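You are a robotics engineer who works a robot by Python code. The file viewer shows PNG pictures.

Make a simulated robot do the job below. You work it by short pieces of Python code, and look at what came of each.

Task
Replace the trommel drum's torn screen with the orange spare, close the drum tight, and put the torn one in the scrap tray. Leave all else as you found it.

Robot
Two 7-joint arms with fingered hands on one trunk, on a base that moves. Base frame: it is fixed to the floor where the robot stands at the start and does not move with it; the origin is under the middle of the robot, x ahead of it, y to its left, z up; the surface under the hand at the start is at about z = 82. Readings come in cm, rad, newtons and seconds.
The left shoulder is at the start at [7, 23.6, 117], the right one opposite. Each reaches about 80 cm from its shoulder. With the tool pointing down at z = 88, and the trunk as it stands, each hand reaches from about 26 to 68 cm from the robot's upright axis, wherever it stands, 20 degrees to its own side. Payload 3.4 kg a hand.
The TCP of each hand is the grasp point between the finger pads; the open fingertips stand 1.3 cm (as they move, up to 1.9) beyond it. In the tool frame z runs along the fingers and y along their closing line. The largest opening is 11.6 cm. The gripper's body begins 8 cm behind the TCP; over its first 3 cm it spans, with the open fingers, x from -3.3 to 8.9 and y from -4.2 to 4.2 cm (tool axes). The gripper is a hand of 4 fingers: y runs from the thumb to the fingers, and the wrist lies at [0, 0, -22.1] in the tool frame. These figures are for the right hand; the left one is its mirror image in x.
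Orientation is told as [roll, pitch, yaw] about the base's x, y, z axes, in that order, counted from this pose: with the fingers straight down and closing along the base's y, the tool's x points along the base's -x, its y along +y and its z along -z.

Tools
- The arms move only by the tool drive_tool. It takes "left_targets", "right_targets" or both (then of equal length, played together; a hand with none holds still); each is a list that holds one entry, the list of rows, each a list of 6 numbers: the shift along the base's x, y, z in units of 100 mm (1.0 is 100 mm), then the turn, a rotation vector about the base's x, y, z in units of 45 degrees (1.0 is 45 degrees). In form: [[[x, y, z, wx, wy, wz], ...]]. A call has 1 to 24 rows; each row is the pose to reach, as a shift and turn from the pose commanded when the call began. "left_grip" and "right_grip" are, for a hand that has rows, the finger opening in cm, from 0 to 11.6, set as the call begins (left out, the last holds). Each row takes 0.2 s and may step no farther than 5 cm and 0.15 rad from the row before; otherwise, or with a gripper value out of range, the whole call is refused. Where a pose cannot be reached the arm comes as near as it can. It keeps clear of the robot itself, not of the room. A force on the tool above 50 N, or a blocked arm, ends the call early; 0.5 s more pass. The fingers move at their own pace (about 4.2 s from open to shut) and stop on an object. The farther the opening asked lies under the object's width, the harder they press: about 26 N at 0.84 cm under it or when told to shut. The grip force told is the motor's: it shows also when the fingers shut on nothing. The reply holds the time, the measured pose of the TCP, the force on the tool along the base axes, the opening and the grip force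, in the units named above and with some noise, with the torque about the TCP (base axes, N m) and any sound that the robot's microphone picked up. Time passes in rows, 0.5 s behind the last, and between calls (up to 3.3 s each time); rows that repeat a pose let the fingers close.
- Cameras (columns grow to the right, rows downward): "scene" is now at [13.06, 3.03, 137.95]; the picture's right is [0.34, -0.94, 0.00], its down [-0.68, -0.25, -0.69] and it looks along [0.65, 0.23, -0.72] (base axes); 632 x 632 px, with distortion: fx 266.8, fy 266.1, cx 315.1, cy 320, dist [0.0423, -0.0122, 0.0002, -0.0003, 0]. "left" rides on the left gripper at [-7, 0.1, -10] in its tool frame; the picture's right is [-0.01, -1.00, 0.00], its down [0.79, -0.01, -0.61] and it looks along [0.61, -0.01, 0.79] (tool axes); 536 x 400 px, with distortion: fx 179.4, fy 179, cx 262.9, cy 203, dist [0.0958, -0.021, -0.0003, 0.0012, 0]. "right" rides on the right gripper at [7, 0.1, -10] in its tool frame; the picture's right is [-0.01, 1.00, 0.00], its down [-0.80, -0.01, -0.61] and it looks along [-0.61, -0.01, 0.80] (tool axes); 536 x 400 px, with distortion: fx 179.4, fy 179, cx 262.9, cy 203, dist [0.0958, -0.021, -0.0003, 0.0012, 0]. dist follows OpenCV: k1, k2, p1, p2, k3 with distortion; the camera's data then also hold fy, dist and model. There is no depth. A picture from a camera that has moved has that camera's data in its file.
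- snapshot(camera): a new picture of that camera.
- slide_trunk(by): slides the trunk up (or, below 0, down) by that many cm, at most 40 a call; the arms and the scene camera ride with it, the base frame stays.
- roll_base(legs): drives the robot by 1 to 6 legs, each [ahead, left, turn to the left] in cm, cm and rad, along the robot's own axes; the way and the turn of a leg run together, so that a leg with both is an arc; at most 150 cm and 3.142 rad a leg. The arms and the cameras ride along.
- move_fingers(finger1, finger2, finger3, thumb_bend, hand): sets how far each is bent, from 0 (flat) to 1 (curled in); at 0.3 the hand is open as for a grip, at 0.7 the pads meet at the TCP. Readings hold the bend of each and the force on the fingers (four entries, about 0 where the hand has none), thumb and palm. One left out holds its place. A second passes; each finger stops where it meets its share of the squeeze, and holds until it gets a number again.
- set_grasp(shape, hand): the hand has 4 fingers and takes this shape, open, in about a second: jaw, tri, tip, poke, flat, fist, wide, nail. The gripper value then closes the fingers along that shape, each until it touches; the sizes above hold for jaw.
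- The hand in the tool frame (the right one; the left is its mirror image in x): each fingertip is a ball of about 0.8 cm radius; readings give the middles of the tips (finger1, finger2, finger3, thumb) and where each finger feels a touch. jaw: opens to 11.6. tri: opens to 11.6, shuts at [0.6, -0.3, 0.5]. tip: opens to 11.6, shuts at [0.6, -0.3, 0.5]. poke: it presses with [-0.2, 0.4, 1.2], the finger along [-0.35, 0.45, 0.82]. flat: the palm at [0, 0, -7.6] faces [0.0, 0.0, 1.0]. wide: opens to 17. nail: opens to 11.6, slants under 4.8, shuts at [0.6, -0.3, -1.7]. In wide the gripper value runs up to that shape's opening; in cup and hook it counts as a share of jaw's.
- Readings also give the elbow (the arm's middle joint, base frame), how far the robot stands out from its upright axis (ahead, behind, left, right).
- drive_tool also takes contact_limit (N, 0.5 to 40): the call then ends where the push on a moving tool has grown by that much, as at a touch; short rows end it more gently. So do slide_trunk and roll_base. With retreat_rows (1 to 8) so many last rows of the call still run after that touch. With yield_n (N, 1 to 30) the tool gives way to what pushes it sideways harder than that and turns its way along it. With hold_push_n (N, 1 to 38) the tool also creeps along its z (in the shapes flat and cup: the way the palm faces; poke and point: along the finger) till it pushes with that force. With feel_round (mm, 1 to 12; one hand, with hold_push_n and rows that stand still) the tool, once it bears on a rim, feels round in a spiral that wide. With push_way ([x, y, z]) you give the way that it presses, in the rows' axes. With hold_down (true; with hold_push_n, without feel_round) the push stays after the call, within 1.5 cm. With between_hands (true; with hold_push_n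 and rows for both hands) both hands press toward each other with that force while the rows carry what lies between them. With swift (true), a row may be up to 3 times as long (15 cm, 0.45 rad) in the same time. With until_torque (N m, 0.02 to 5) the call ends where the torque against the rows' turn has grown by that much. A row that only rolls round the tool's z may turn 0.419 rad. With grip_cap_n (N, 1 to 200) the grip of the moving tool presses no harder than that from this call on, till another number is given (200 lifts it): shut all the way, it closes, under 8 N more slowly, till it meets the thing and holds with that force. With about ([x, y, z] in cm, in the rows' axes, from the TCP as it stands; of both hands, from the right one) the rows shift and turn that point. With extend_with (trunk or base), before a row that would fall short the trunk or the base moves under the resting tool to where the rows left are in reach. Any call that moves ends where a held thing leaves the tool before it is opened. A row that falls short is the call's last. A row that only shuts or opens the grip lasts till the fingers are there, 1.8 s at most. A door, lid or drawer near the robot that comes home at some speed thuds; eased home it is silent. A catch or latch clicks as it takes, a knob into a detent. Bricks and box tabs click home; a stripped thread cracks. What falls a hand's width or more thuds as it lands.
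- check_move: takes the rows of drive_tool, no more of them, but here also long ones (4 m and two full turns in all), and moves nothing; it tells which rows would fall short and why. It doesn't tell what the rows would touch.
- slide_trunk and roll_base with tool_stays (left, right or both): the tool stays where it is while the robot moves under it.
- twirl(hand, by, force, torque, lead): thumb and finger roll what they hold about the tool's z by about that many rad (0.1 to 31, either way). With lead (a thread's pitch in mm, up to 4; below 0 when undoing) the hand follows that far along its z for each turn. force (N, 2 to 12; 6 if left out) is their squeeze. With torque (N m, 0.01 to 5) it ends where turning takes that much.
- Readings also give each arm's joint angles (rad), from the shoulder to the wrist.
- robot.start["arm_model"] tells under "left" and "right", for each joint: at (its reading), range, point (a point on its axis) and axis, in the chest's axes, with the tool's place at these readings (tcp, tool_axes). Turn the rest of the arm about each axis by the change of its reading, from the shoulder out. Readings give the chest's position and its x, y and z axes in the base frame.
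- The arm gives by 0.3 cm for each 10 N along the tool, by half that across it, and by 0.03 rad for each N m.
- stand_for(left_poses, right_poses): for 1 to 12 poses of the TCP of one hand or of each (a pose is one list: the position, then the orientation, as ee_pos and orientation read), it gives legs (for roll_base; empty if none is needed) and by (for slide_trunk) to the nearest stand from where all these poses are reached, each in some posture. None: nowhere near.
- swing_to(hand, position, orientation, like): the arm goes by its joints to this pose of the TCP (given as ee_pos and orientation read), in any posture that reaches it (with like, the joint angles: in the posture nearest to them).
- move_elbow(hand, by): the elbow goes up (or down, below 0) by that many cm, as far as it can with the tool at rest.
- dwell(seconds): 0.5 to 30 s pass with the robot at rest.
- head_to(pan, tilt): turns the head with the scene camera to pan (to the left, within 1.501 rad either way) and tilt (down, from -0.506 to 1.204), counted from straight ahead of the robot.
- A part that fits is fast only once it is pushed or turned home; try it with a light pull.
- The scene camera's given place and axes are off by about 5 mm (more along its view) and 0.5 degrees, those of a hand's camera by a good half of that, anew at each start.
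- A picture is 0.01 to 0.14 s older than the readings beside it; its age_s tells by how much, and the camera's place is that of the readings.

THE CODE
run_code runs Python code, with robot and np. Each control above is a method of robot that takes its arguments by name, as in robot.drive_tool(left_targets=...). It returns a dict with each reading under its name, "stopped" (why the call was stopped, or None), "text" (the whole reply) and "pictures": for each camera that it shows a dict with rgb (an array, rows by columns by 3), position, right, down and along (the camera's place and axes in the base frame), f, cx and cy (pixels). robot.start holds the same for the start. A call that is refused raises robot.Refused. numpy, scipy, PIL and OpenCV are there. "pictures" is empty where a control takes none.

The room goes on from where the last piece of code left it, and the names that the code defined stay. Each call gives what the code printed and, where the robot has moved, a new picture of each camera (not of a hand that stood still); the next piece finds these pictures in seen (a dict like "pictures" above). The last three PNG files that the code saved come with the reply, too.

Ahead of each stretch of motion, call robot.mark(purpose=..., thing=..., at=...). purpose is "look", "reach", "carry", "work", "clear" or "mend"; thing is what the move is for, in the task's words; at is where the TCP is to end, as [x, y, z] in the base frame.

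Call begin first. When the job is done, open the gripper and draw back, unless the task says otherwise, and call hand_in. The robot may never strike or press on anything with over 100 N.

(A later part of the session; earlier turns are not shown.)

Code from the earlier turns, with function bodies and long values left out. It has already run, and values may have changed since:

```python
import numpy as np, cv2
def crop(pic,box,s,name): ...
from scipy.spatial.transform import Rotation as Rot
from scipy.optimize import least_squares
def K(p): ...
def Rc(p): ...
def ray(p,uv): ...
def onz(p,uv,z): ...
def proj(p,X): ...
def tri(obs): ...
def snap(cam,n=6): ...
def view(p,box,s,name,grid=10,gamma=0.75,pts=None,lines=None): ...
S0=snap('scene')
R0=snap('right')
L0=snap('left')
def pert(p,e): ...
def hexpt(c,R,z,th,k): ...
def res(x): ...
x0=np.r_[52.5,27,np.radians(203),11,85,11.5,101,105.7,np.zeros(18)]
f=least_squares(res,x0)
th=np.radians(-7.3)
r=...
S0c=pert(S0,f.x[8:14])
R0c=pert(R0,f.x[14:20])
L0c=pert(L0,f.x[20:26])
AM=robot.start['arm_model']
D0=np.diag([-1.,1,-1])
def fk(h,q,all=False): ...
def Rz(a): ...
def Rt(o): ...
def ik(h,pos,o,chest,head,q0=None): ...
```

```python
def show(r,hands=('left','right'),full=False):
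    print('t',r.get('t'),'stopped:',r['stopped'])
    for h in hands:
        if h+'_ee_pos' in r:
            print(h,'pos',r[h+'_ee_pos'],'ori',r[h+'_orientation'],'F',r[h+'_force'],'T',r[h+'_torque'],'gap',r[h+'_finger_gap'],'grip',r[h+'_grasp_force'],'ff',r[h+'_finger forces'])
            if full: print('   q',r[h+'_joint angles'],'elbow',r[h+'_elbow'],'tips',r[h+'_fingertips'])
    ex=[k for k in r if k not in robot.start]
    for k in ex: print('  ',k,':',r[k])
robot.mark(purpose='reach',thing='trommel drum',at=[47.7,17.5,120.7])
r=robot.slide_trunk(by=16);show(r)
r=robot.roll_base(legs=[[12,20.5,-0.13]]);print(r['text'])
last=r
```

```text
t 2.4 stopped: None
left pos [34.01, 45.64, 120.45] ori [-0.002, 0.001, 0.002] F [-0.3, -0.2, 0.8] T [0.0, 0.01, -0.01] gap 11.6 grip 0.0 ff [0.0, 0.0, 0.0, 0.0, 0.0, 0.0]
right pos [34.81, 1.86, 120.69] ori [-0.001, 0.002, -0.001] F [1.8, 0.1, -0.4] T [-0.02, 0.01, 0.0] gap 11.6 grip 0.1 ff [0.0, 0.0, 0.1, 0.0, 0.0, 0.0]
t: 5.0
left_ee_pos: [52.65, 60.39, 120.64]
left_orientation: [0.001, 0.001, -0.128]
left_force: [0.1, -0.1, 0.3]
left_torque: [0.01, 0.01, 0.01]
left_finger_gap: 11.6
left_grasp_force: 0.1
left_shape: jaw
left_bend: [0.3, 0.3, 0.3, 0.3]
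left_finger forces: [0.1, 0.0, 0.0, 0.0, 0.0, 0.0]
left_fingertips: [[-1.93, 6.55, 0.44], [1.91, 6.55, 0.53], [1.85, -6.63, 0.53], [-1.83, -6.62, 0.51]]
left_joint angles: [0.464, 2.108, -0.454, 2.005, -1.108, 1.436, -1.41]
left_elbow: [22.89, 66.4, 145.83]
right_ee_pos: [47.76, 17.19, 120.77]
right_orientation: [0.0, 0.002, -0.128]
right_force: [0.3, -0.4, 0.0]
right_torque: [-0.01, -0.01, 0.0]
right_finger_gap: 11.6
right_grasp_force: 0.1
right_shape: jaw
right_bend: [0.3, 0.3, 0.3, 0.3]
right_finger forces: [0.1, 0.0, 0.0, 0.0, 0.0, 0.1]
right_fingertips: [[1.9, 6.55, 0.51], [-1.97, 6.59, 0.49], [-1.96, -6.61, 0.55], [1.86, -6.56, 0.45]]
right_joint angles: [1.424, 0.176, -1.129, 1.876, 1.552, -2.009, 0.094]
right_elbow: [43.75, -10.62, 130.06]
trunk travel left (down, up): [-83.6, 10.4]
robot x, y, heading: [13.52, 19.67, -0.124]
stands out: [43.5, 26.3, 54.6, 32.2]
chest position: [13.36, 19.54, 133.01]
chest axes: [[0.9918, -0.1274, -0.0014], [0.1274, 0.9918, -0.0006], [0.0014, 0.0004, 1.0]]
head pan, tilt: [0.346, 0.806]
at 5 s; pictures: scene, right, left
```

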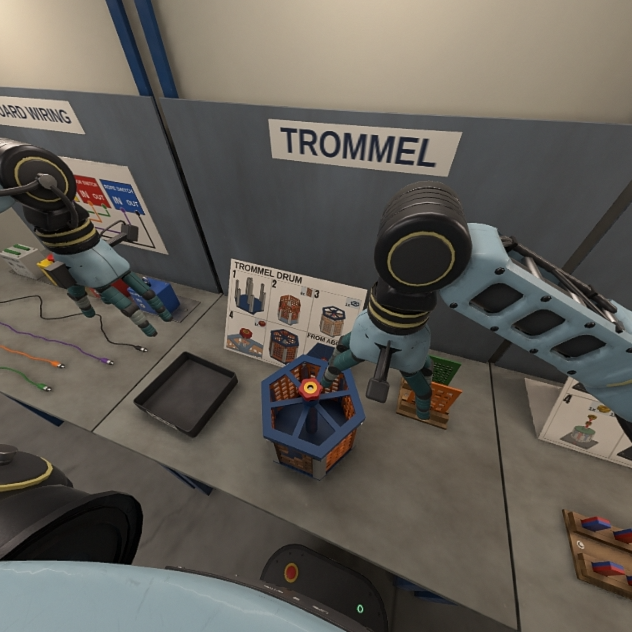

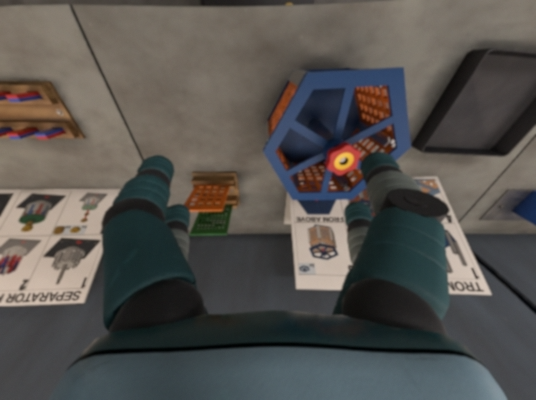

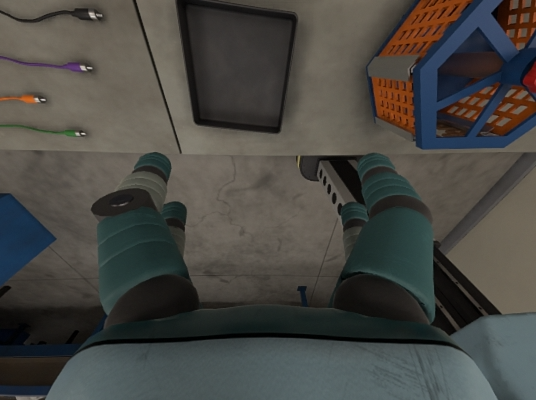

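```python
S1=snap('scene');R1=snap('right');L1=snap('left')
view(S1,(250,345,380,490),7,'a.png')
view(R1,(255,55,425,215),6,'b.png')
view(L1,(356,0,536,160),6,'c.png')
```

```text
at 5 s; pictures: a.png, b.png, c.png
```

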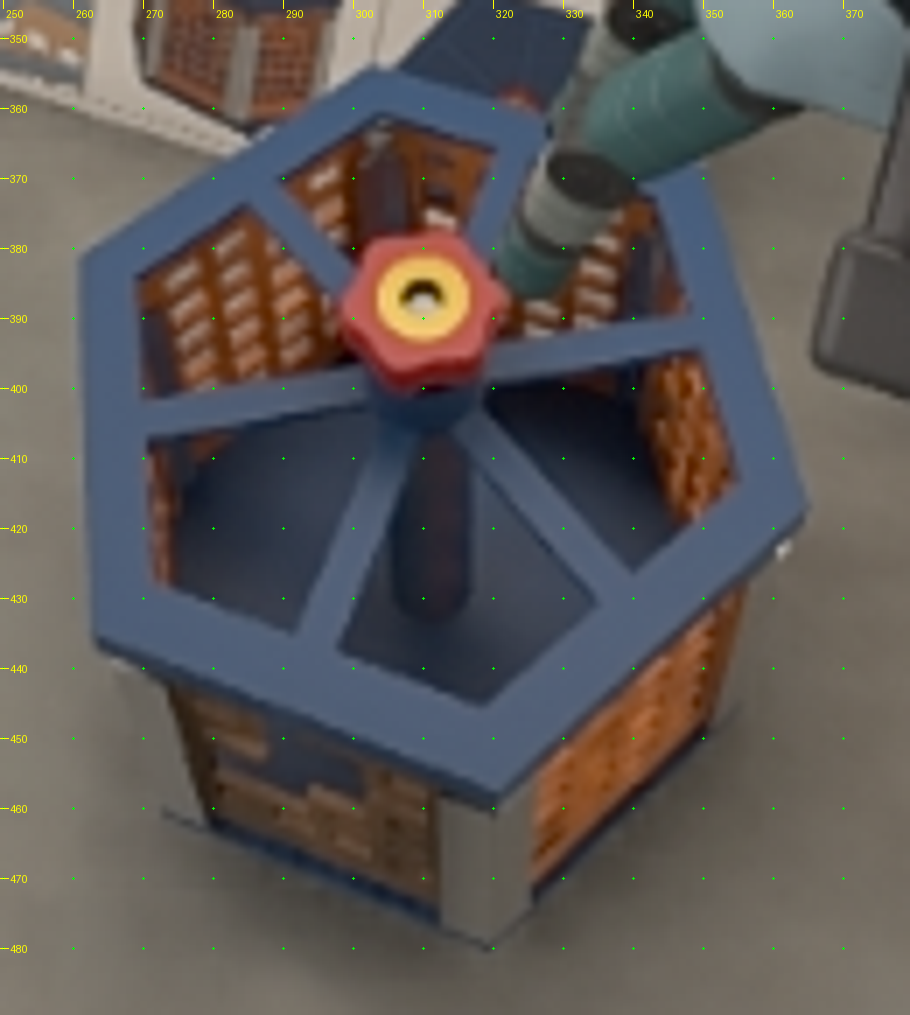

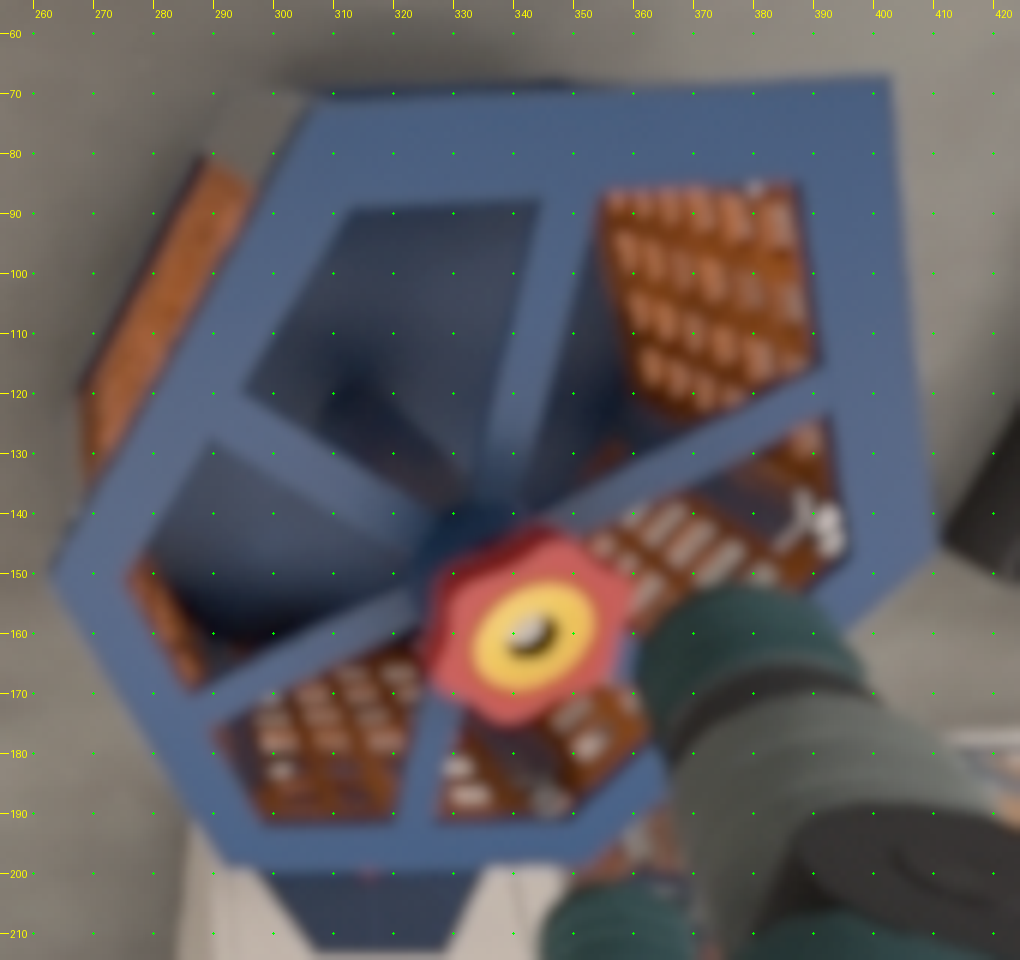

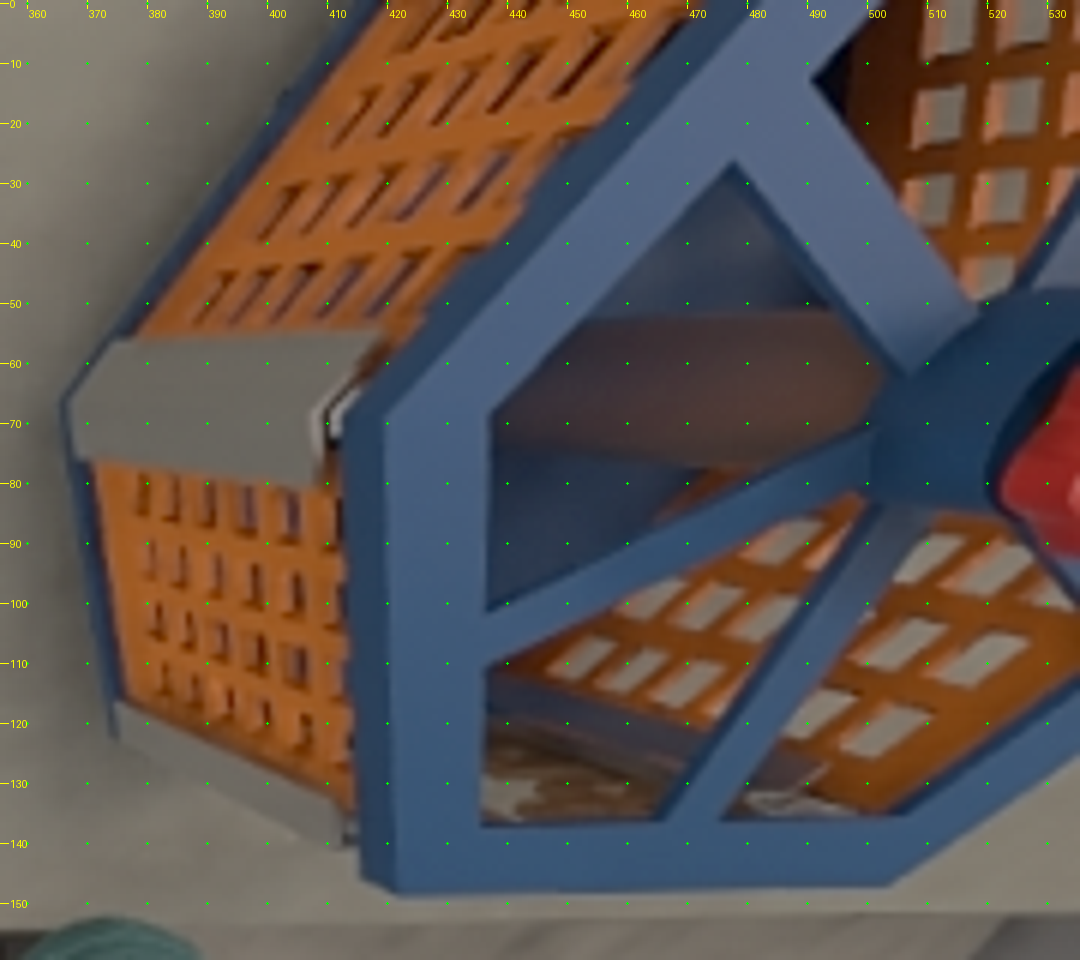

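```python
OBS=[] # (cam, pic, kind, k, uv, sigma)
def add(cam,p,kind,d,s):
    for k,u in d.items(): OBS.append((cam,p,kind,k,np.array(u,float),s))
add('s',S0,'lid',{-1:(219.3,305.5),0:(267.7,325.3),1:(320,302),2:(316.5,268),3:(275,256.5),4:(229.7,271)},.6)
add('s',S0,'base',{-1:(236.5,352),0:(276.5,371),1:(318.5,349.5)},.7)
add('r',R0,'base',{-1:(454,173.5),1:(332.5,208.5)},1)
add('l',L0,'base',{-1:(358,12.3),0:(460.5,27.5)},1)
add('r',R0,'lid',{0:(472.5,234.3)},1)
add('s',S0,'knob',{0:(269.4,268.5)},.4);add('r',R0,'knob',{0:(489.3,328.5)},.7)
add('s',S1,'lid',{-1:(263,435.7),0:(320.5,458),1:(365,416.5),3:(303,353.7),4:(260.5,381.5)},.5)
add('s',S1,'lidin',{0:(318,445.3),1:(355,413),3:(304,360.7),4:(268.7,384),-1:(271.5,427.5)},.5)
add('s',S1,'base',{-1:(272.5,460.5),0:(319.5,480),1:(355.5,445)},.7)
add('s',S1,'knob',{0:(309.9,387)},.3);add('r',R1,'knob',{0:(343.3,160.4)},.4)
add('r',R1,'lid',{-1:(403,66.5),0:(306.5,71),1:(262.5,150),2:(292.5,199.3),4:(411,146.5)},.7)
add('r',R1,'lidin',{-1:(387.8,85),0:(312.5,89.3),1:(275,150.3),2:(298.3,192),3:(349.5,191.3),4:(396,147.5)},.7)
add('l',L1,'lid',{4:(419.7,68.5),5:(421.5,148.5),0:(503.5,147)},.6)
add('l',L1,'lidin',{4:(437,68.5),5:(435.5,137.2),0:(505.5,135.3)},.6)
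add('l',L1,'base',{4:(366,66.5),5:(374.5,123)},.8)
CI={'s':9,'r':15,'l':21}
def res(x):
    c=x[:2];th,Rb,zb,Rl,zl,zk,Ri=x[2:9];o=[]
    for cam,p,kind,k,u,s in OBS:
        q=pert(p,x[CI[cam]:CI[cam]+6])
        R,z={'lid':(Rl,zl),'lidin':(Ri,zl),'base':(Rb,zb),'knob':(0,zk)}[kind]
        o+=list((proj(q,hexpt(c,R,z,th,k))[0]-u)/s)
    o+=list(x[9:15]/[.3,.3,.5,.006,.006,.006])+list(x[15:21]/[.2,.2,.3,.004,.004,.004])+list(x[21:27]/[.2,.2,.3,.004,.004,.004])
    return np.array(o)
f2=least_squares(res,np.r_[f.x[:8],9.5,f.x[8:]]);print(f2.x,np.degrees(f2.x[2]));print(np.round(f2.fun,1));print(np.sqrt(np.diag(np.linalg.inv(f2.jac.T@f2.jac)))[:9])
CE={'scene':f2.x[9:15],'right':f2.x[15:21],'left':f2.x[21:27]}
def cs(cam,n=6): return pert(snap(cam,n),CE[cam])
S0c,S1c=pert(S0,CE['scene']),pert(S1,CE['scene']);R0c,R1c=pert(R0,CE['right']),pert(R1,CE['right']);L0c,L1c=pert(L0,CE['left']),pert(L1,CE['left'])
print([robot.snapshot(camera='left')['pictures']['left']['position'] for i in range(3)])
view(S1c,(385,345,475,440),10,'a.png')
view(R1c,(175,160,255,245),11,'b.png')
view(S1c,(215,250,375,380),7,'c.png',grid=0,gamma=1)
```

```text
[ 53.937  28.153   3.539  11.712  84.814  11.95  100.654 105.222   9.84
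   0.016  -0.189   0.429   0.008  -0.005  -0.002   0.042   0.025   0.191
   0.002  -0.001   0.002   0.052   0.173   0.172  -0.002   0.001   0.003] 202.75180220629827
[-0.8  0.   0.3 -0.3  0.5  0.5  1.3  1.1 -0.  -0.9 -0.9 -0.   0.   0.4
  0.1 -0.5  0.2 -0.7  0.4  0.3 -0.1  0.6  0.2 -0.1 -1.1  0.6 -0.3 -0.3
 -0.2 -0.1 -0.5  0.3 -1.  -1.7  0.2 -1.  -0.1  0.3 -1.2  0.6  0.4  0.
  1.   0.4 -0.3  0.3 -0.8  0.5  0.8  0.6  0.4  0.5  0.4  0.1  0.1 -0.1
  0.3 -0.4 -0.2  0.2 -0.1  0.3  0.1 -0.4  1.   0.9  0.1  1.1 -0.4  0.
 -0.9 -0.2 -0.1 -0.6  0.5 -1.  -0.1  0.4  0.1 -0.2 -0.3 -0.2  0.5 -0.8
 -0.3  0.4  0.2  0.5 -0.5  0.5  0.3 -0.8  0.6 -0.3  0.3  0.3 -0.  -0.3
  0.4 -0.4  0.1 -0.6  0.9  1.3 -0.8 -0.3  0.2  0.1  0.6  0.6 -0.2  0.5
  0.3  0.9  0.6 -0.6  0.1  0.7]
[0.156 0.141 0.002 0.048 0.213 0.031 0.188 0.191 0.032]
[array([ 59.51,  59.57, 130.59]), array([ 59.51,  59.57, 130.59]), array([ 59.51,  59.57, 130.59])]
at 5 s; pictures: a.png, b.png, c.png
```

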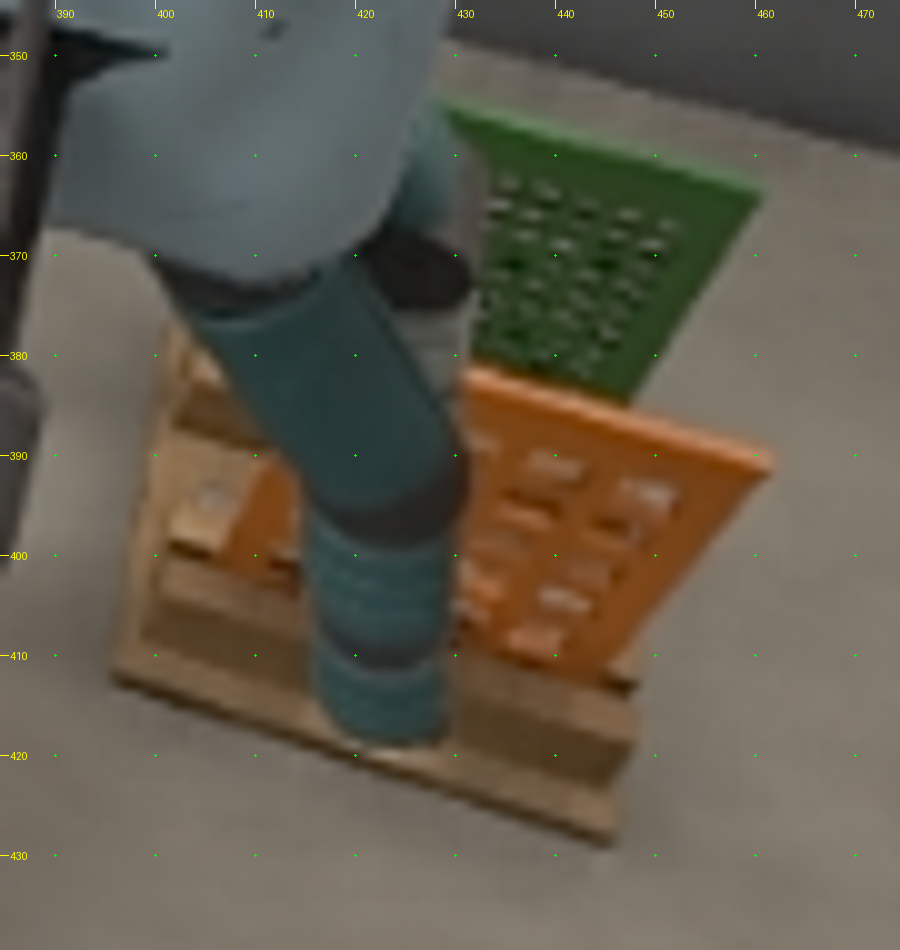

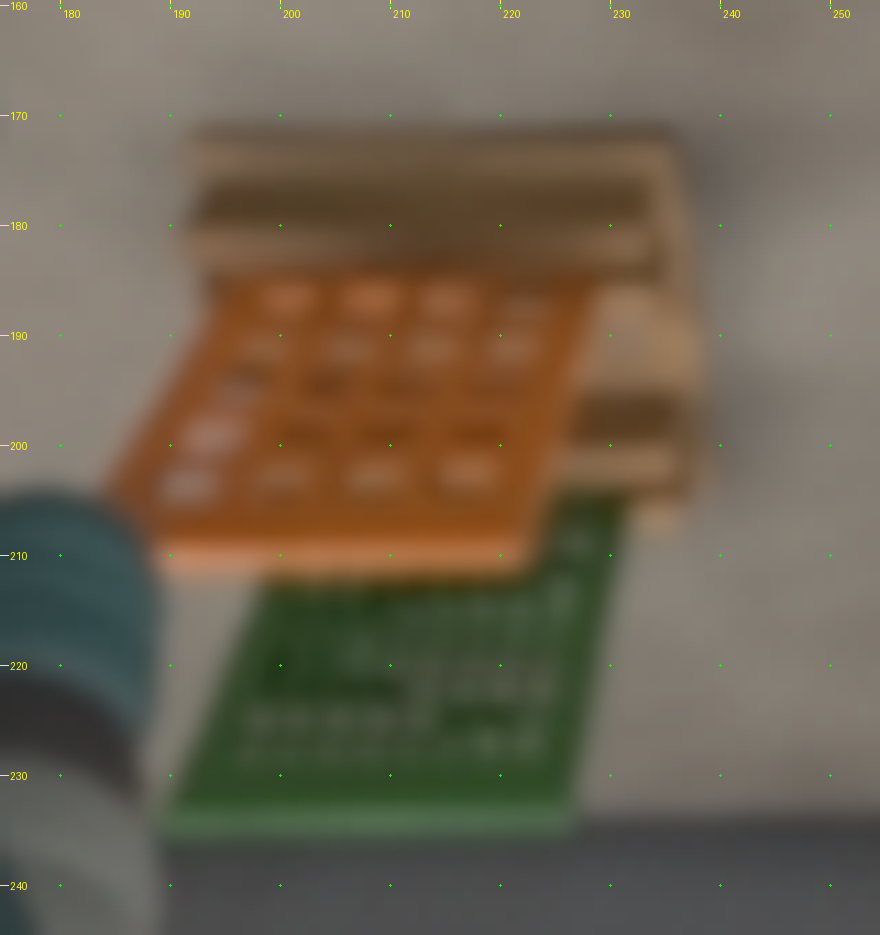

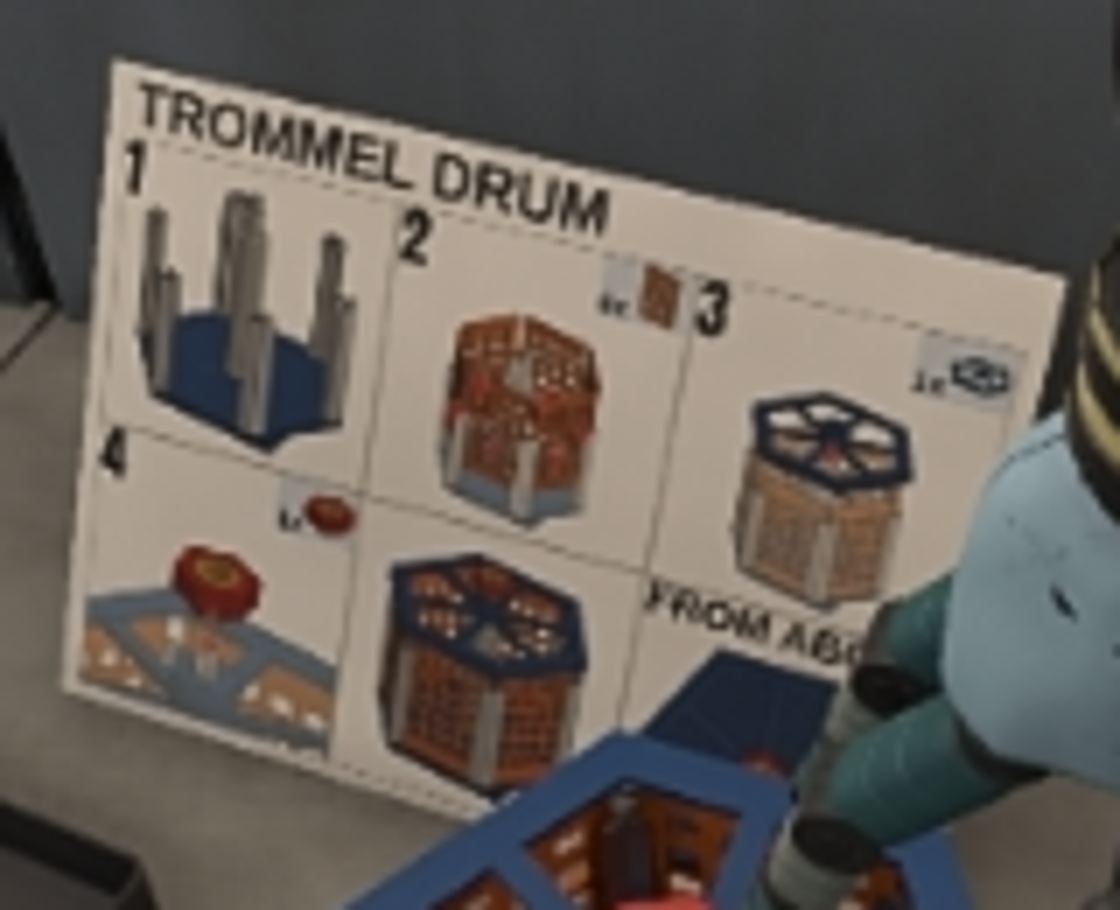

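```python
C=f2.x[:2].copy();TH=f2.x[2]
print('spare top right',tri([(S1c,(461.5,391)),(R0c,(229.3,303.7))]))
print('spare top left',tri([(R1c,(222.7,210)),(R0c,(279.5,306))]))
print('green top right',tri([(S1c,(461,364)),(R1c,(188.5,234.5))]))
print('rack FR',tri([(S1c,(445.5,429.3)),(R0c,(232.5,234.5)),(R1c,(192,170.7))]))
print('rack FL',tri([(S1c,(395.5,412.7)),(R0c,(281,238)),(R1c,(235.5,170.5))]))
print('seam R',tri([(S0c,(446.5,512)),(R0c,(147,73.5)),(R1c,(71.5,5))]))
print('seam L',tri([(S1c,(92.5,431)),(L1c,(181,153))]))
lob=[onz(S1c,u,105.2) for u in [(304,378.7),(315.5,378.3),(321.5,387),(316.3,396.3),(304.3,396.5),(298.2,387.7)]]
for l in lob: d=l[:2]-C;print(np.linalg.norm(d),np.degrees(np.arctan2(d[1],d[0])))
def circ(c,R,z,n=24): return [[c[0]+R*np.cos(a),c[1]+R*np.sin(a),z] for a in np.linspace(0,2*np.pi,n+1)]
Ls=[circ(C,2.4,105.2),circ(C,2.4,103.7),circ(C,1.75,100.65),circ(C,1.75,103.2)]
view(S0c,(250,255,290,300),20,'a.png',lines=Ls)
view(R0c,(430,270,530,345),10,'b.png',lines=Ls)
view(S1c,(125,340,250,445),7,'c.png')
```

```text
spare top right (array([64.606, -4.716, 98.297]), [array([ 0.3, -0. ]), array([ 0.3, -0.1])])
spare top left (array([66.22 ,  4.92 , 98.088]), [array([ 0., -0.]), array([-0.,  0.])])
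green top right (array([71.956, -5.313, 98.98 ]), [array([-0.2, -0.5]), array([-0.3, -0.4])])
rack FR (array([62.616, -6.139, 82.446]), [array([-0. , -0.1]), array([ 0.2, -0.2]), array([-0.2,  0.1])])
rack FL (array([64.296,  6.521, 82.289]), [array([0.3, 0.2]), array([ 0.2, -0.1]), array([0.2, 0.2])])
seam R (array([ 29.524, -14.834,  81.311]), [array([ 0.1, -0. ]), array([-0.2,  0.1]), array([ 0.2, -0.2])])
seam L (array([42.316, 84.24 , 82.054]), [array([ 0., -0.]), array([0., 0.])])
2.326236078696169 45.06492664847078
2.359015138242998 -16.553984449533033
2.3727750263269067 -76.6501105662871
2.415373822528761 -134.43901242704294
2.326386377603898 165.52814447825023
2.361539615330134 105.78543460346951
at 5 s; pictures: a.png, b.png, c.png
```

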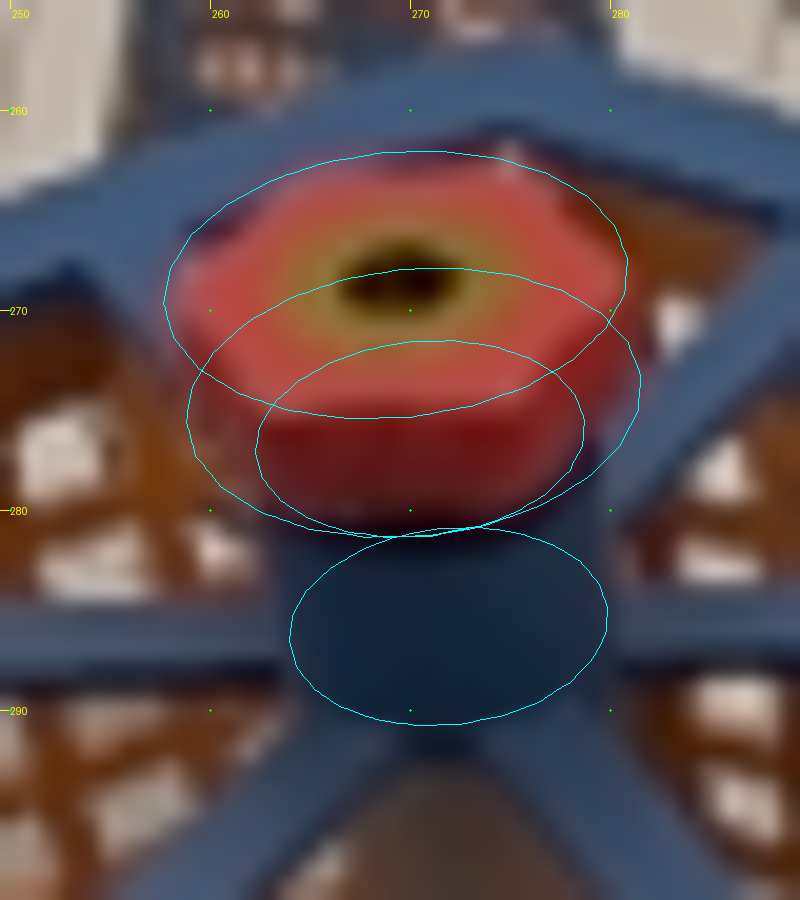

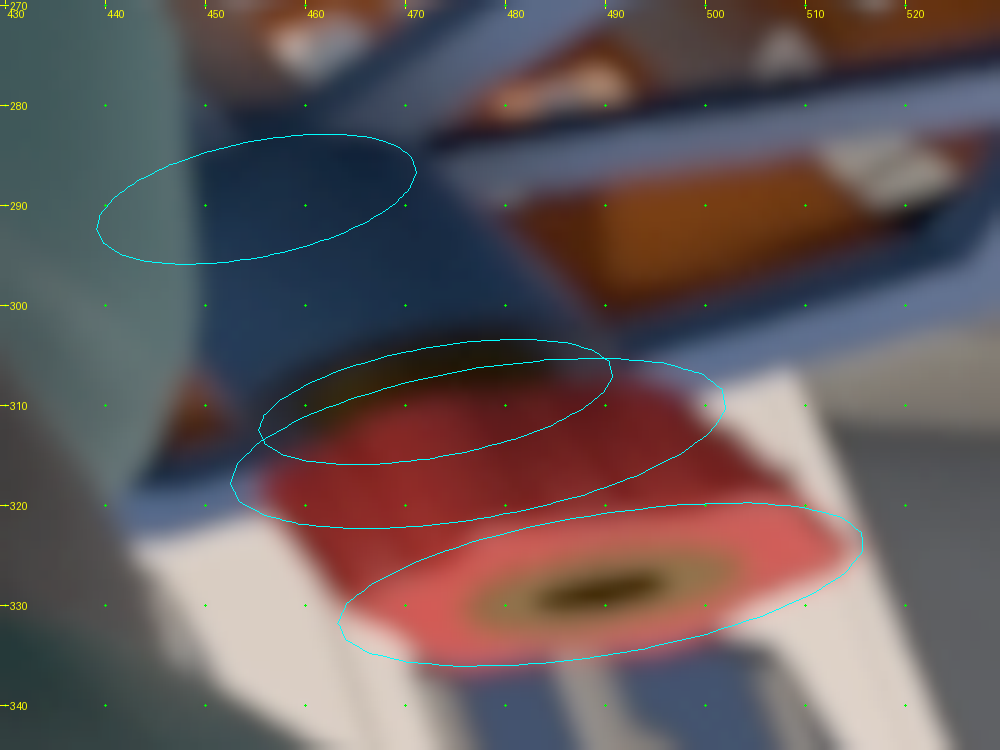

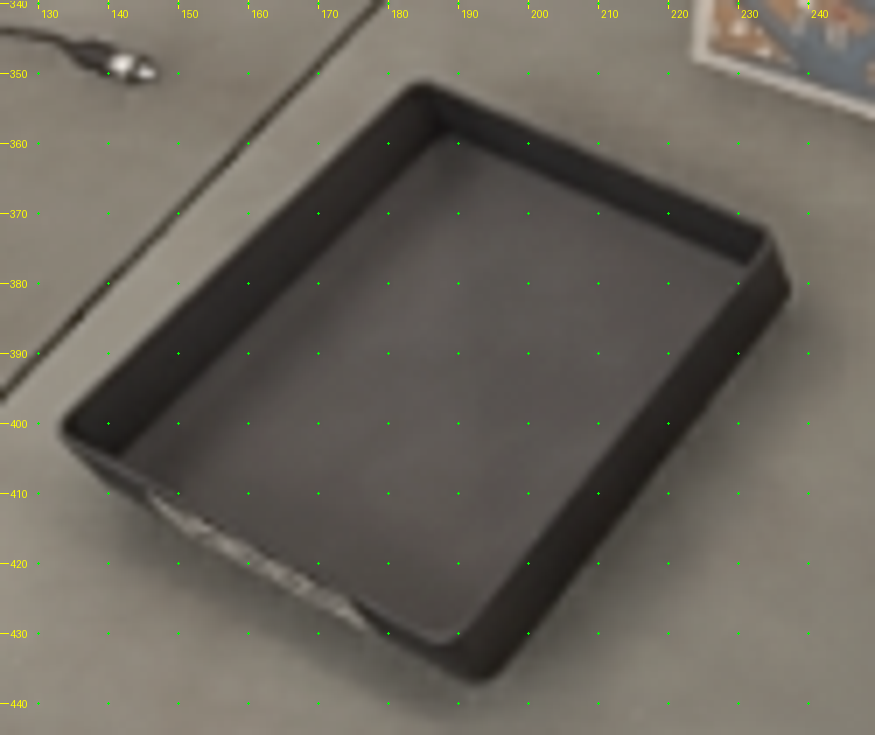

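```python
from scipy.ndimage import gaussian_filter1d
cmd={h:np.r_[last[h+'_ee_pos'],last[h+'_orientation']].astype(float) for h in ('left','right')}
for h in cmd: cmd[h][3:5]=0
def E(o): return Rot.from_euler('xyz',o)
def dense(start,wps,smooth=2.0,N=600):
    W=np.array([start]+[list(w) for w in wps],float)
    seg=np.array([max(np.linalg.norm(W[i+1,:3]-W[i,:3]),np.linalg.norm(W[i+1,3:]-W[i,3:])*30,1e-3) for i in range(len(W)-1)])
    s=np.r_[0,np.cumsum(seg)];u=np.linspace(0,s[-1],N)
    Pp=np.stack([np.interp(u,s,W[:,k]) for k in range(6)],1)
    if smooth and len(W)>2:
        sg=min(smooth/s[-1]*N,N/10);n=int(4*sg)+2
        ext=np.vstack([2*Pp[0]-Pp[n:0:-1],Pp,2*Pp[-1]-Pp[-2:-n-2:-1]])
        Pp=gaussian_filter1d(ext,sg,axis=0)[n:-n]
    return Pp
def prof(n):
    v=np.minimum(np.minimum(np.arange(1,n+1)/2.,np.arange(n,0,-1)/3.),1);return np.cumsum(v)/v.sum()
def sample(Pp,n):
    u=prof(n)*(len(Pp)-1);return np.stack([np.interp(u,np.arange(len(Pp)),Pp[:,k]) for k in range(6)],1)
def okstep(st,Q,step,rot):
    A=np.vstack([st,Q]);R=E(A[:,3:])
    return np.linalg.norm(np.diff(A[:,:3],axis=0),axis=1).max()<=step and (R[1:]*R[:-1].inv()).magnitude().max()<=rot
def rows(st,Q):
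    out=[];prev=np.zeros(3)
    for q in Q:
        w=(E(q[3:])*E(st[3:]).inv()).as_rotvec();a=np.linalg.norm(w)
        if a>1e-6:
            w2=w*(1-2*np.pi/a)
            if np.linalg.norm(w2-prev)<np.linalg.norm(w-prev): w=w2
        prev=w;out.append([float(v) for v in np.r_[(q[:3]-st[:3])/10,w/(np.pi/4)]])
    return out
def plan(left=None,right=None,step=4.0,rot=.145,smooth=2.0,nmin=1):
    Ps={h:dense(cmd[h],w,smooth) for h,w in (('left',left),('right',right)) if w is not None}
    n=nmin
    while not all(okstep(cmd[h],sample(Pp,n),step,rot) for h,Pp in Ps.items()): n+=1
    return {h:sample(Pp,n) for h,Pp in Ps.items()}
def check(**kw):
    Q=plan(**kw);n=len(next(iter(Q.values())));idx=np.unique(np.linspace(0,n-1,min(n,24)).round().astype(int))
    r=robot.check_move(**{h+'_targets':[[rows(cmd[h],q)[i] for i in idx]] for h,q in Q.items()});print(n,'rows:',r['text'])
def play(Q,hold=0,**kw):
    global last
    Q={h:np.vstack([q]+[q[-1:]]*hold) for h,q in Q.items()}
    n=len(next(iter(Q.values())));k=-(-n//24);edges=np.linspace(0,n,k+1).round().astype(int)
    for a,b in zip(edges[:-1],edges[1:]):
        r=robot.drive_tool(**{h+'_targets':[rows(cmd[h],q[a:b])] for h,q in Q.items()},**kw);last=r
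        soft=r['stopped'] or any(x in kw for x in ('hold_push_n','yield_n'))
        for h,q in Q.items():
            if soft:
                m=np.r_[r[h+'_ee_pos'],r[h+'_orientation']];ref=(cmd[h][5]+q[b-1,5])/2;m[5]+=2*np.pi*round((ref-m[5])/2/np.pi);cmd[h]=m
            else: cmd[h]=q[b-1].copy()
        if r['stopped']: break
    return r
def go(left=None,right=None,step=4.0,rot=.145,smooth=2.0,nmin=1,hold=0,**kw):
    return play(plan(left,right,step,rot,smooth,nmin),hold,**kw)
d=np.radians
YS=TH-d(30)-np.pi/2
print(np.degrees(YS))
for y in (-105,-165):
    check(left=[[*C,112,0,0,d(y)]],right=[[47,3,113,0,0,YS]])
    check(left=[[C[0],C[1]+3,113,0,0,d(y)],[*C,105.3,0,0,d(y)]],right=[[47,3,113,0,0,YS]])
for y in (135,165,195):
    check(left=[[*C,105.3,0,0,d(0)],[*C,105.3,0,0,d(y)]],right=[[47,3,113,0,0,YS]])
```

```text
82.75180220629828
14 rows: every row is in reach
left fingertips at the last pose, as now bent (base frame): [[59.7, 24.6, 111.5], [60.7, 28.2, 111.5], [48.0, 31.7, 111.5], [47.0, 28.0, 111.5]]
right fingertips at the last pose, as now bent (base frame): [[40.2, 1.7, 112.5], [40.7, 5.5, 112.5], [53.8, 3.8, 112.5], [53.3, 0.1, 112.5]]
16 rows: every row is in reach
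left fingertips at the last pose, as now bent (base frame): [[59.7, 24.6, 104.8], [60.7, 28.2, 104.8], [48.0, 31.7, 104.8], [47.0, 28.0, 104.8]]
right fingertips at the last pose, as now bent (base frame): [[40.2, 1.7, 112.5], [40.7, 5.5, 112.5], [53.8, 3.8, 112.5], [53.3, 0.1, 112.5]]
21 rows: left hand would fall short: row 20, 21 (row 20: joint 1, 7 at its end (1 is at the shoulder); short by 0.3 cm and 0.035 rad; another posture of the arm reaches the last pose; with extend_with the robot looks for a place from which the rows are in reach)
left fingertips at the last pose, as now bent (base frame): [[53.7, 21.2, 111.5], [57.4, 22.2, 111.5], [54.0, 35.0, 111.5], [50.3, 34.0, 111.5]]
right fingertips at the last pose, as now bent (base frame): [[40.2, 1.7, 112.5], [40.7, 5.5, 112.5], [53.8, 3.8, 112.5], [53.3, 0.1, 112.5]]
23 rows: left hand would fall short: row 20, 21, 22, 23 (row 20: joint 1, 7 at its end (1 is at the shoulder); short by 1.7 cm and 0.122 rad; another posture of the arm reaches the last pose; with extend_with the robot looks for a place from which the rows are in reach)
left fingertips at the last pose, as now bent (base frame): [[53.7, 21.2, 104.8], [57.4, 22.2, 104.8], [54.0, 35.0, 104.8], [50.3, 34.0, 104.8]]
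right fingertips at the last pose, as now bent (base frame): [[40.2, 1.7, 112.5], [40.7, 5.5, 112.5], [53.8, 3.8, 112.5], [53.3, 0.1, 112.5]]
29 rows: every row is in reach
left fingertips at the last pose, as now bent (base frame): [[47.8, 24.8, 104.8], [50.5, 22.1, 104.8], [59.9, 31.4, 104.8], [57.2, 34.1, 104.8]]
right fingertips at the last pose, as now bent (base frame): [[40.2, 1.7, 112.5], [40.7, 5.5, 112.5], [53.8, 3.8, 112.5], [53.3, 0.1, 112.5]]
33 rows: every row is in reach
left fingertips at the last pose, as now bent (base frame): [[50.3, 22.2, 104.8], [54.0, 21.2, 104.8], [57.4, 34.0, 104.8], [53.7, 35.0, 104.8]]
right fingertips at the last pose, as now bent (base frame): [[40.2, 1.7, 112.5], [40.7, 5.5, 112.5], [53.8, 3.8, 112.5], [53.3, 0.1, 112.5]]
36 rows: every row is in reach
left fingertips at the last pose, as now bent (base frame): [[53.7, 21.2, 104.8], [57.4, 22.2, 104.8], [54.0, 35.0, 104.8], [50.3, 34.0, 104.8]]
right fingertips at the last pose, as now bent (base frame): [[40.2, 1.7, 112.5], [40.7, 5.5, 112.5], [53.8, 3.8, 112.5], [53.3, 0.1, 112.5]]
at 5 s; pictures: scene
```

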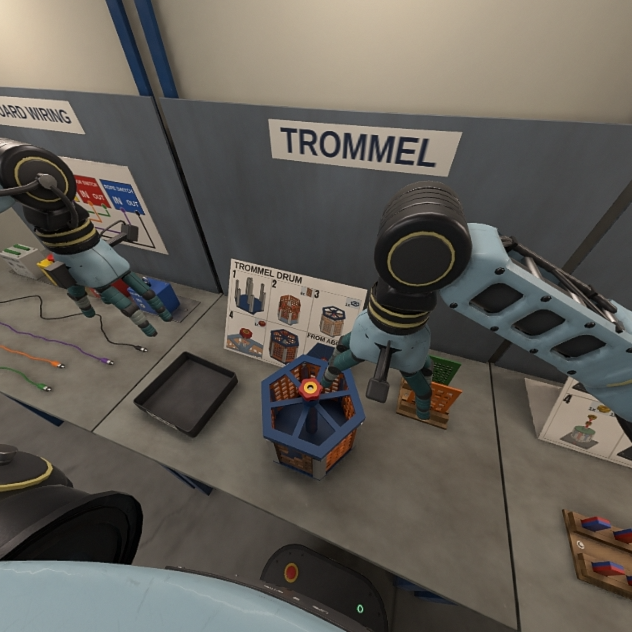

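```python
robot.mark(purpose='reach',thing='drum knob',at=[C[0],C[1],105.4])
r=go(left=[[C[0],C[1]+3,114,0,0,d(-95)],[*C,109,0,0,d(-105)]],right=[[48,7,117,0,0,d(40)],[50,5,110,0,0,YS]],left_grip=5.4,right_grip=5.4,hold=1)
show(r,full=True)
S2=cs('scene');R2=cs('right');L2=cs('left')
Ls=[circ(C,2.36,105.2),circ(C,1.8,100.65)]+[[hexpt(C,11.95,100.65,TH,k) for k in range(7)]]
view(L2,(170,90,360,260),5,'a.png',lines=Ls)
view(R2,(170,170,360,340),5,'b.png',lines=Ls)
```

```text
t 9.1 stopped: None
left pos [53.83, 28.23, 108.98] ori [-0.001, 0.001, -1.828] F [-0.3, 0.3, -0.1] T [0.03, 0.0, 0.03] gap 5.36 grip 0.0 ff [0.1, 0.0, 0.0, 0.0, 0.0, 0.0]
   q [-0.915, 2.527, 0.815, 2.11, -1.241, 1.045, -2.068] elbow [44.37, 53.34, 145.69] tips [[-1.93, 3.49, 0.53], [1.91, 3.54, 0.55], [1.9, -3.47, 0.5], [-1.93, -3.56, 0.51]]
right pos [50.01, 4.7, 109.93] ori [0.001, -0.002, 1.442] F [0.7, -0.2, -0.4] T [-0.01, 0.0, 0.0] gap 5.39 grip 0.1 ff [0.0, 0.0, 0.0, 0.1, 0.0, 0.0]
   q [1.442, 0.703, -1.459, 2.091, 1.497, -1.644, -1.759] elbow [37.37, -23.1, 130.13] tips [[1.85, 3.56, 0.53], [-1.87, 3.46, 0.46], [-1.91, -3.48, 0.45], [1.95, -3.49, 0.56]]
   left joints allow a turn about the tool's z of : [0.873, -5.061]
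   right joints allow a turn about the tool's z of : [4.712, -1.222]
at 9 s; pictures: scene, right, left, a.png, b.png
```

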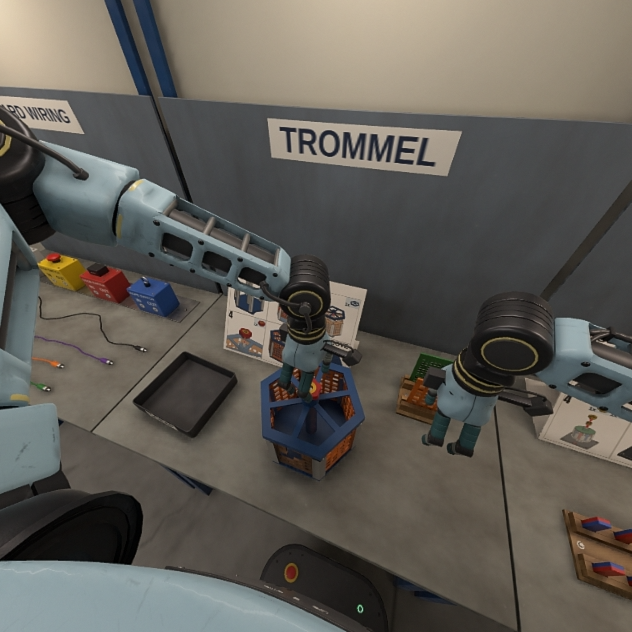

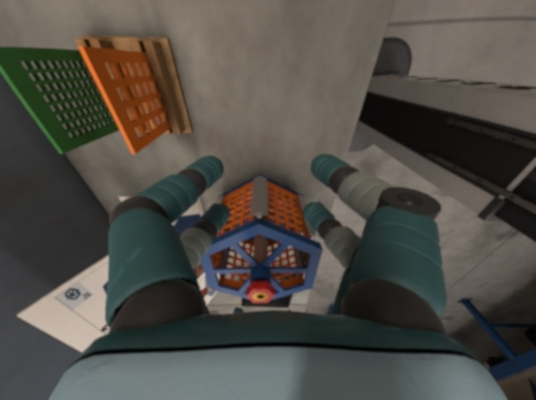

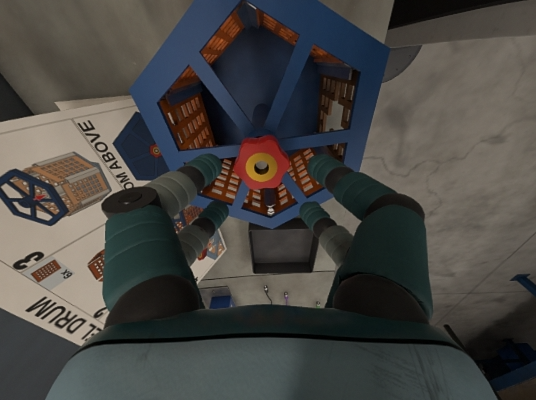

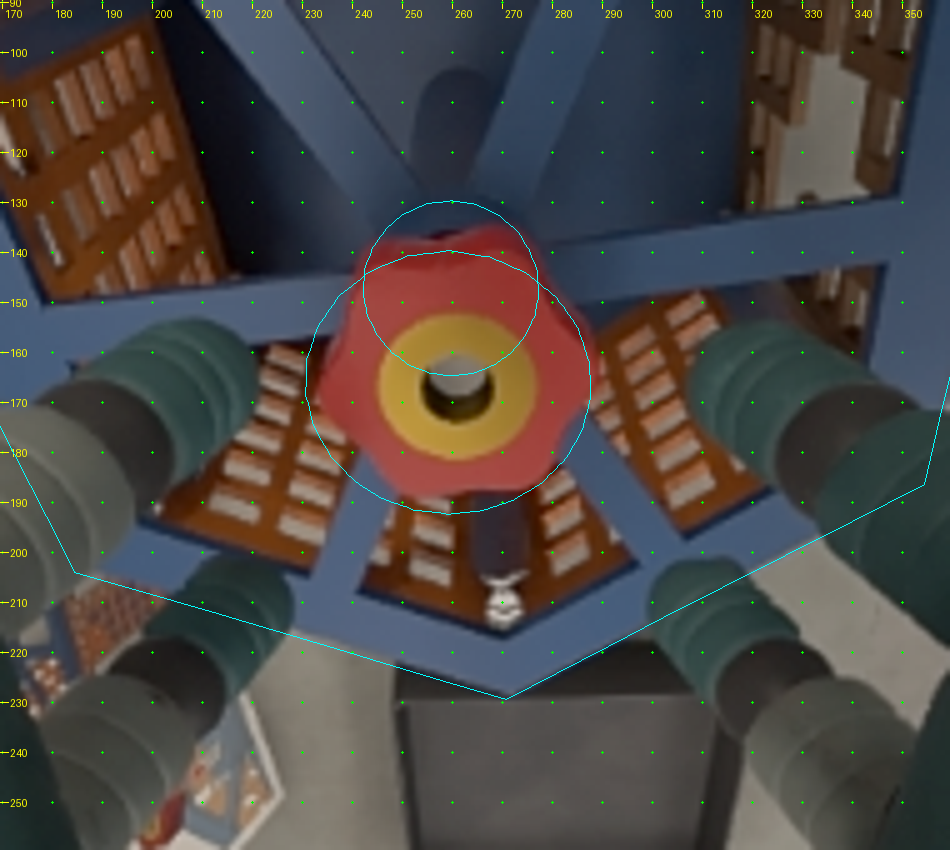

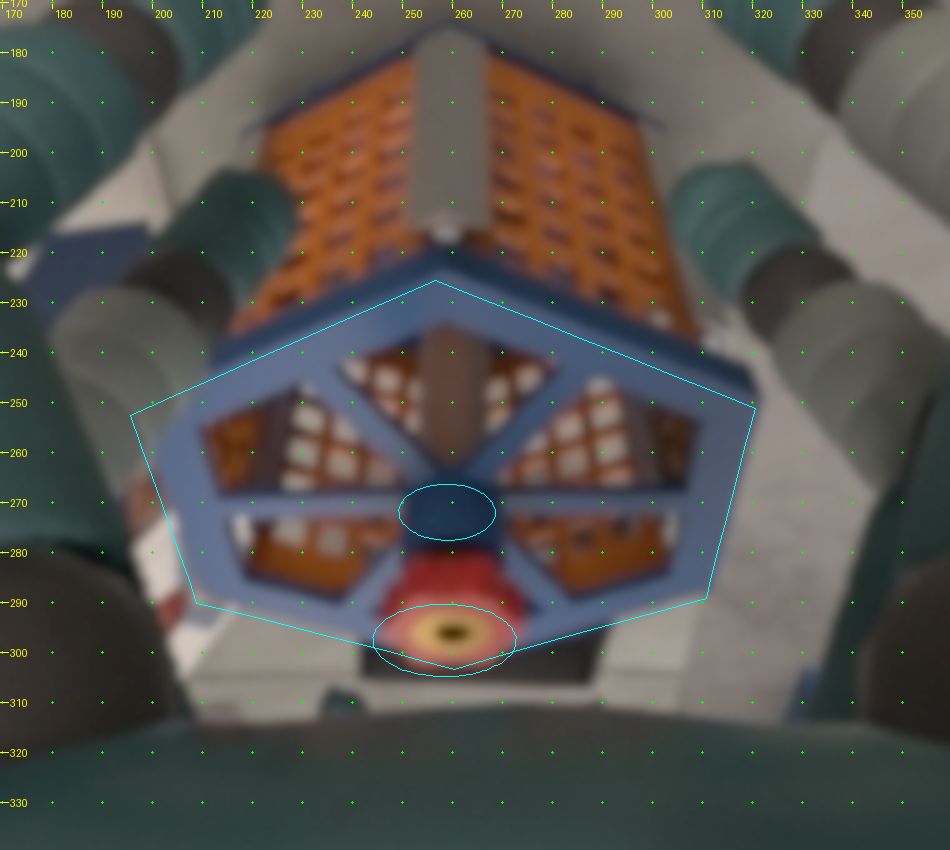

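```python
def raw(cam,n=6): return snap(cam,n)
L2r=raw('left');R2r=raw('right');S2r=raw('scene')
def ellipse_center(p,uv,rad,z,test):
    a=p['rgb'].astype(float);s=6
    x0,y0=int(uv[0]-rad),int(uv[1]-rad)
    sub=cv2.resize(a[y0:y0+2*rad,x0:x0+2*rad],None,fx=s,fy=s,interpolation=cv2.INTER_CUBIC)
    m=test(sub).astype(np.uint8);cs_,_=cv2.findContours(m,cv2.RETR_EXTERNAL,cv2.CHAIN_APPROX_NONE)
    c=max(cs_,key=cv2.contourArea)[:,0].astype(float);c=(c+.5)/s-.5+[x0,y0]
    W=np.array([onz(p,u,z)[:2] for u in c[::4]])
    ff=least_squares(lambda x:np.linalg.norm(W-x[:2],axis=1)-x[2],[*W.mean(0),1],loss='soft_l1',f_scale=.03)
    return ff.x,proj(p,[*ff.x[:2],z])[0],np.std(ff.fun)
yel=lambda s:(s[...,1]-s[...,2]>35)&(s[...,1]>.6*s[...,0])
print(ellipse_center(L2,(261,167),22,105.2,yel))
view(L2,(120,0,400,130),4,'a.png')
view(R2,(60,25,210,165),7,'b.png')
```

```text
(array([53.787, 28.087,  1.263]), array([260.754, 167.621]), np.float64(0.0080999852034388))
at 9 s; pictures: a.png, b.png
```

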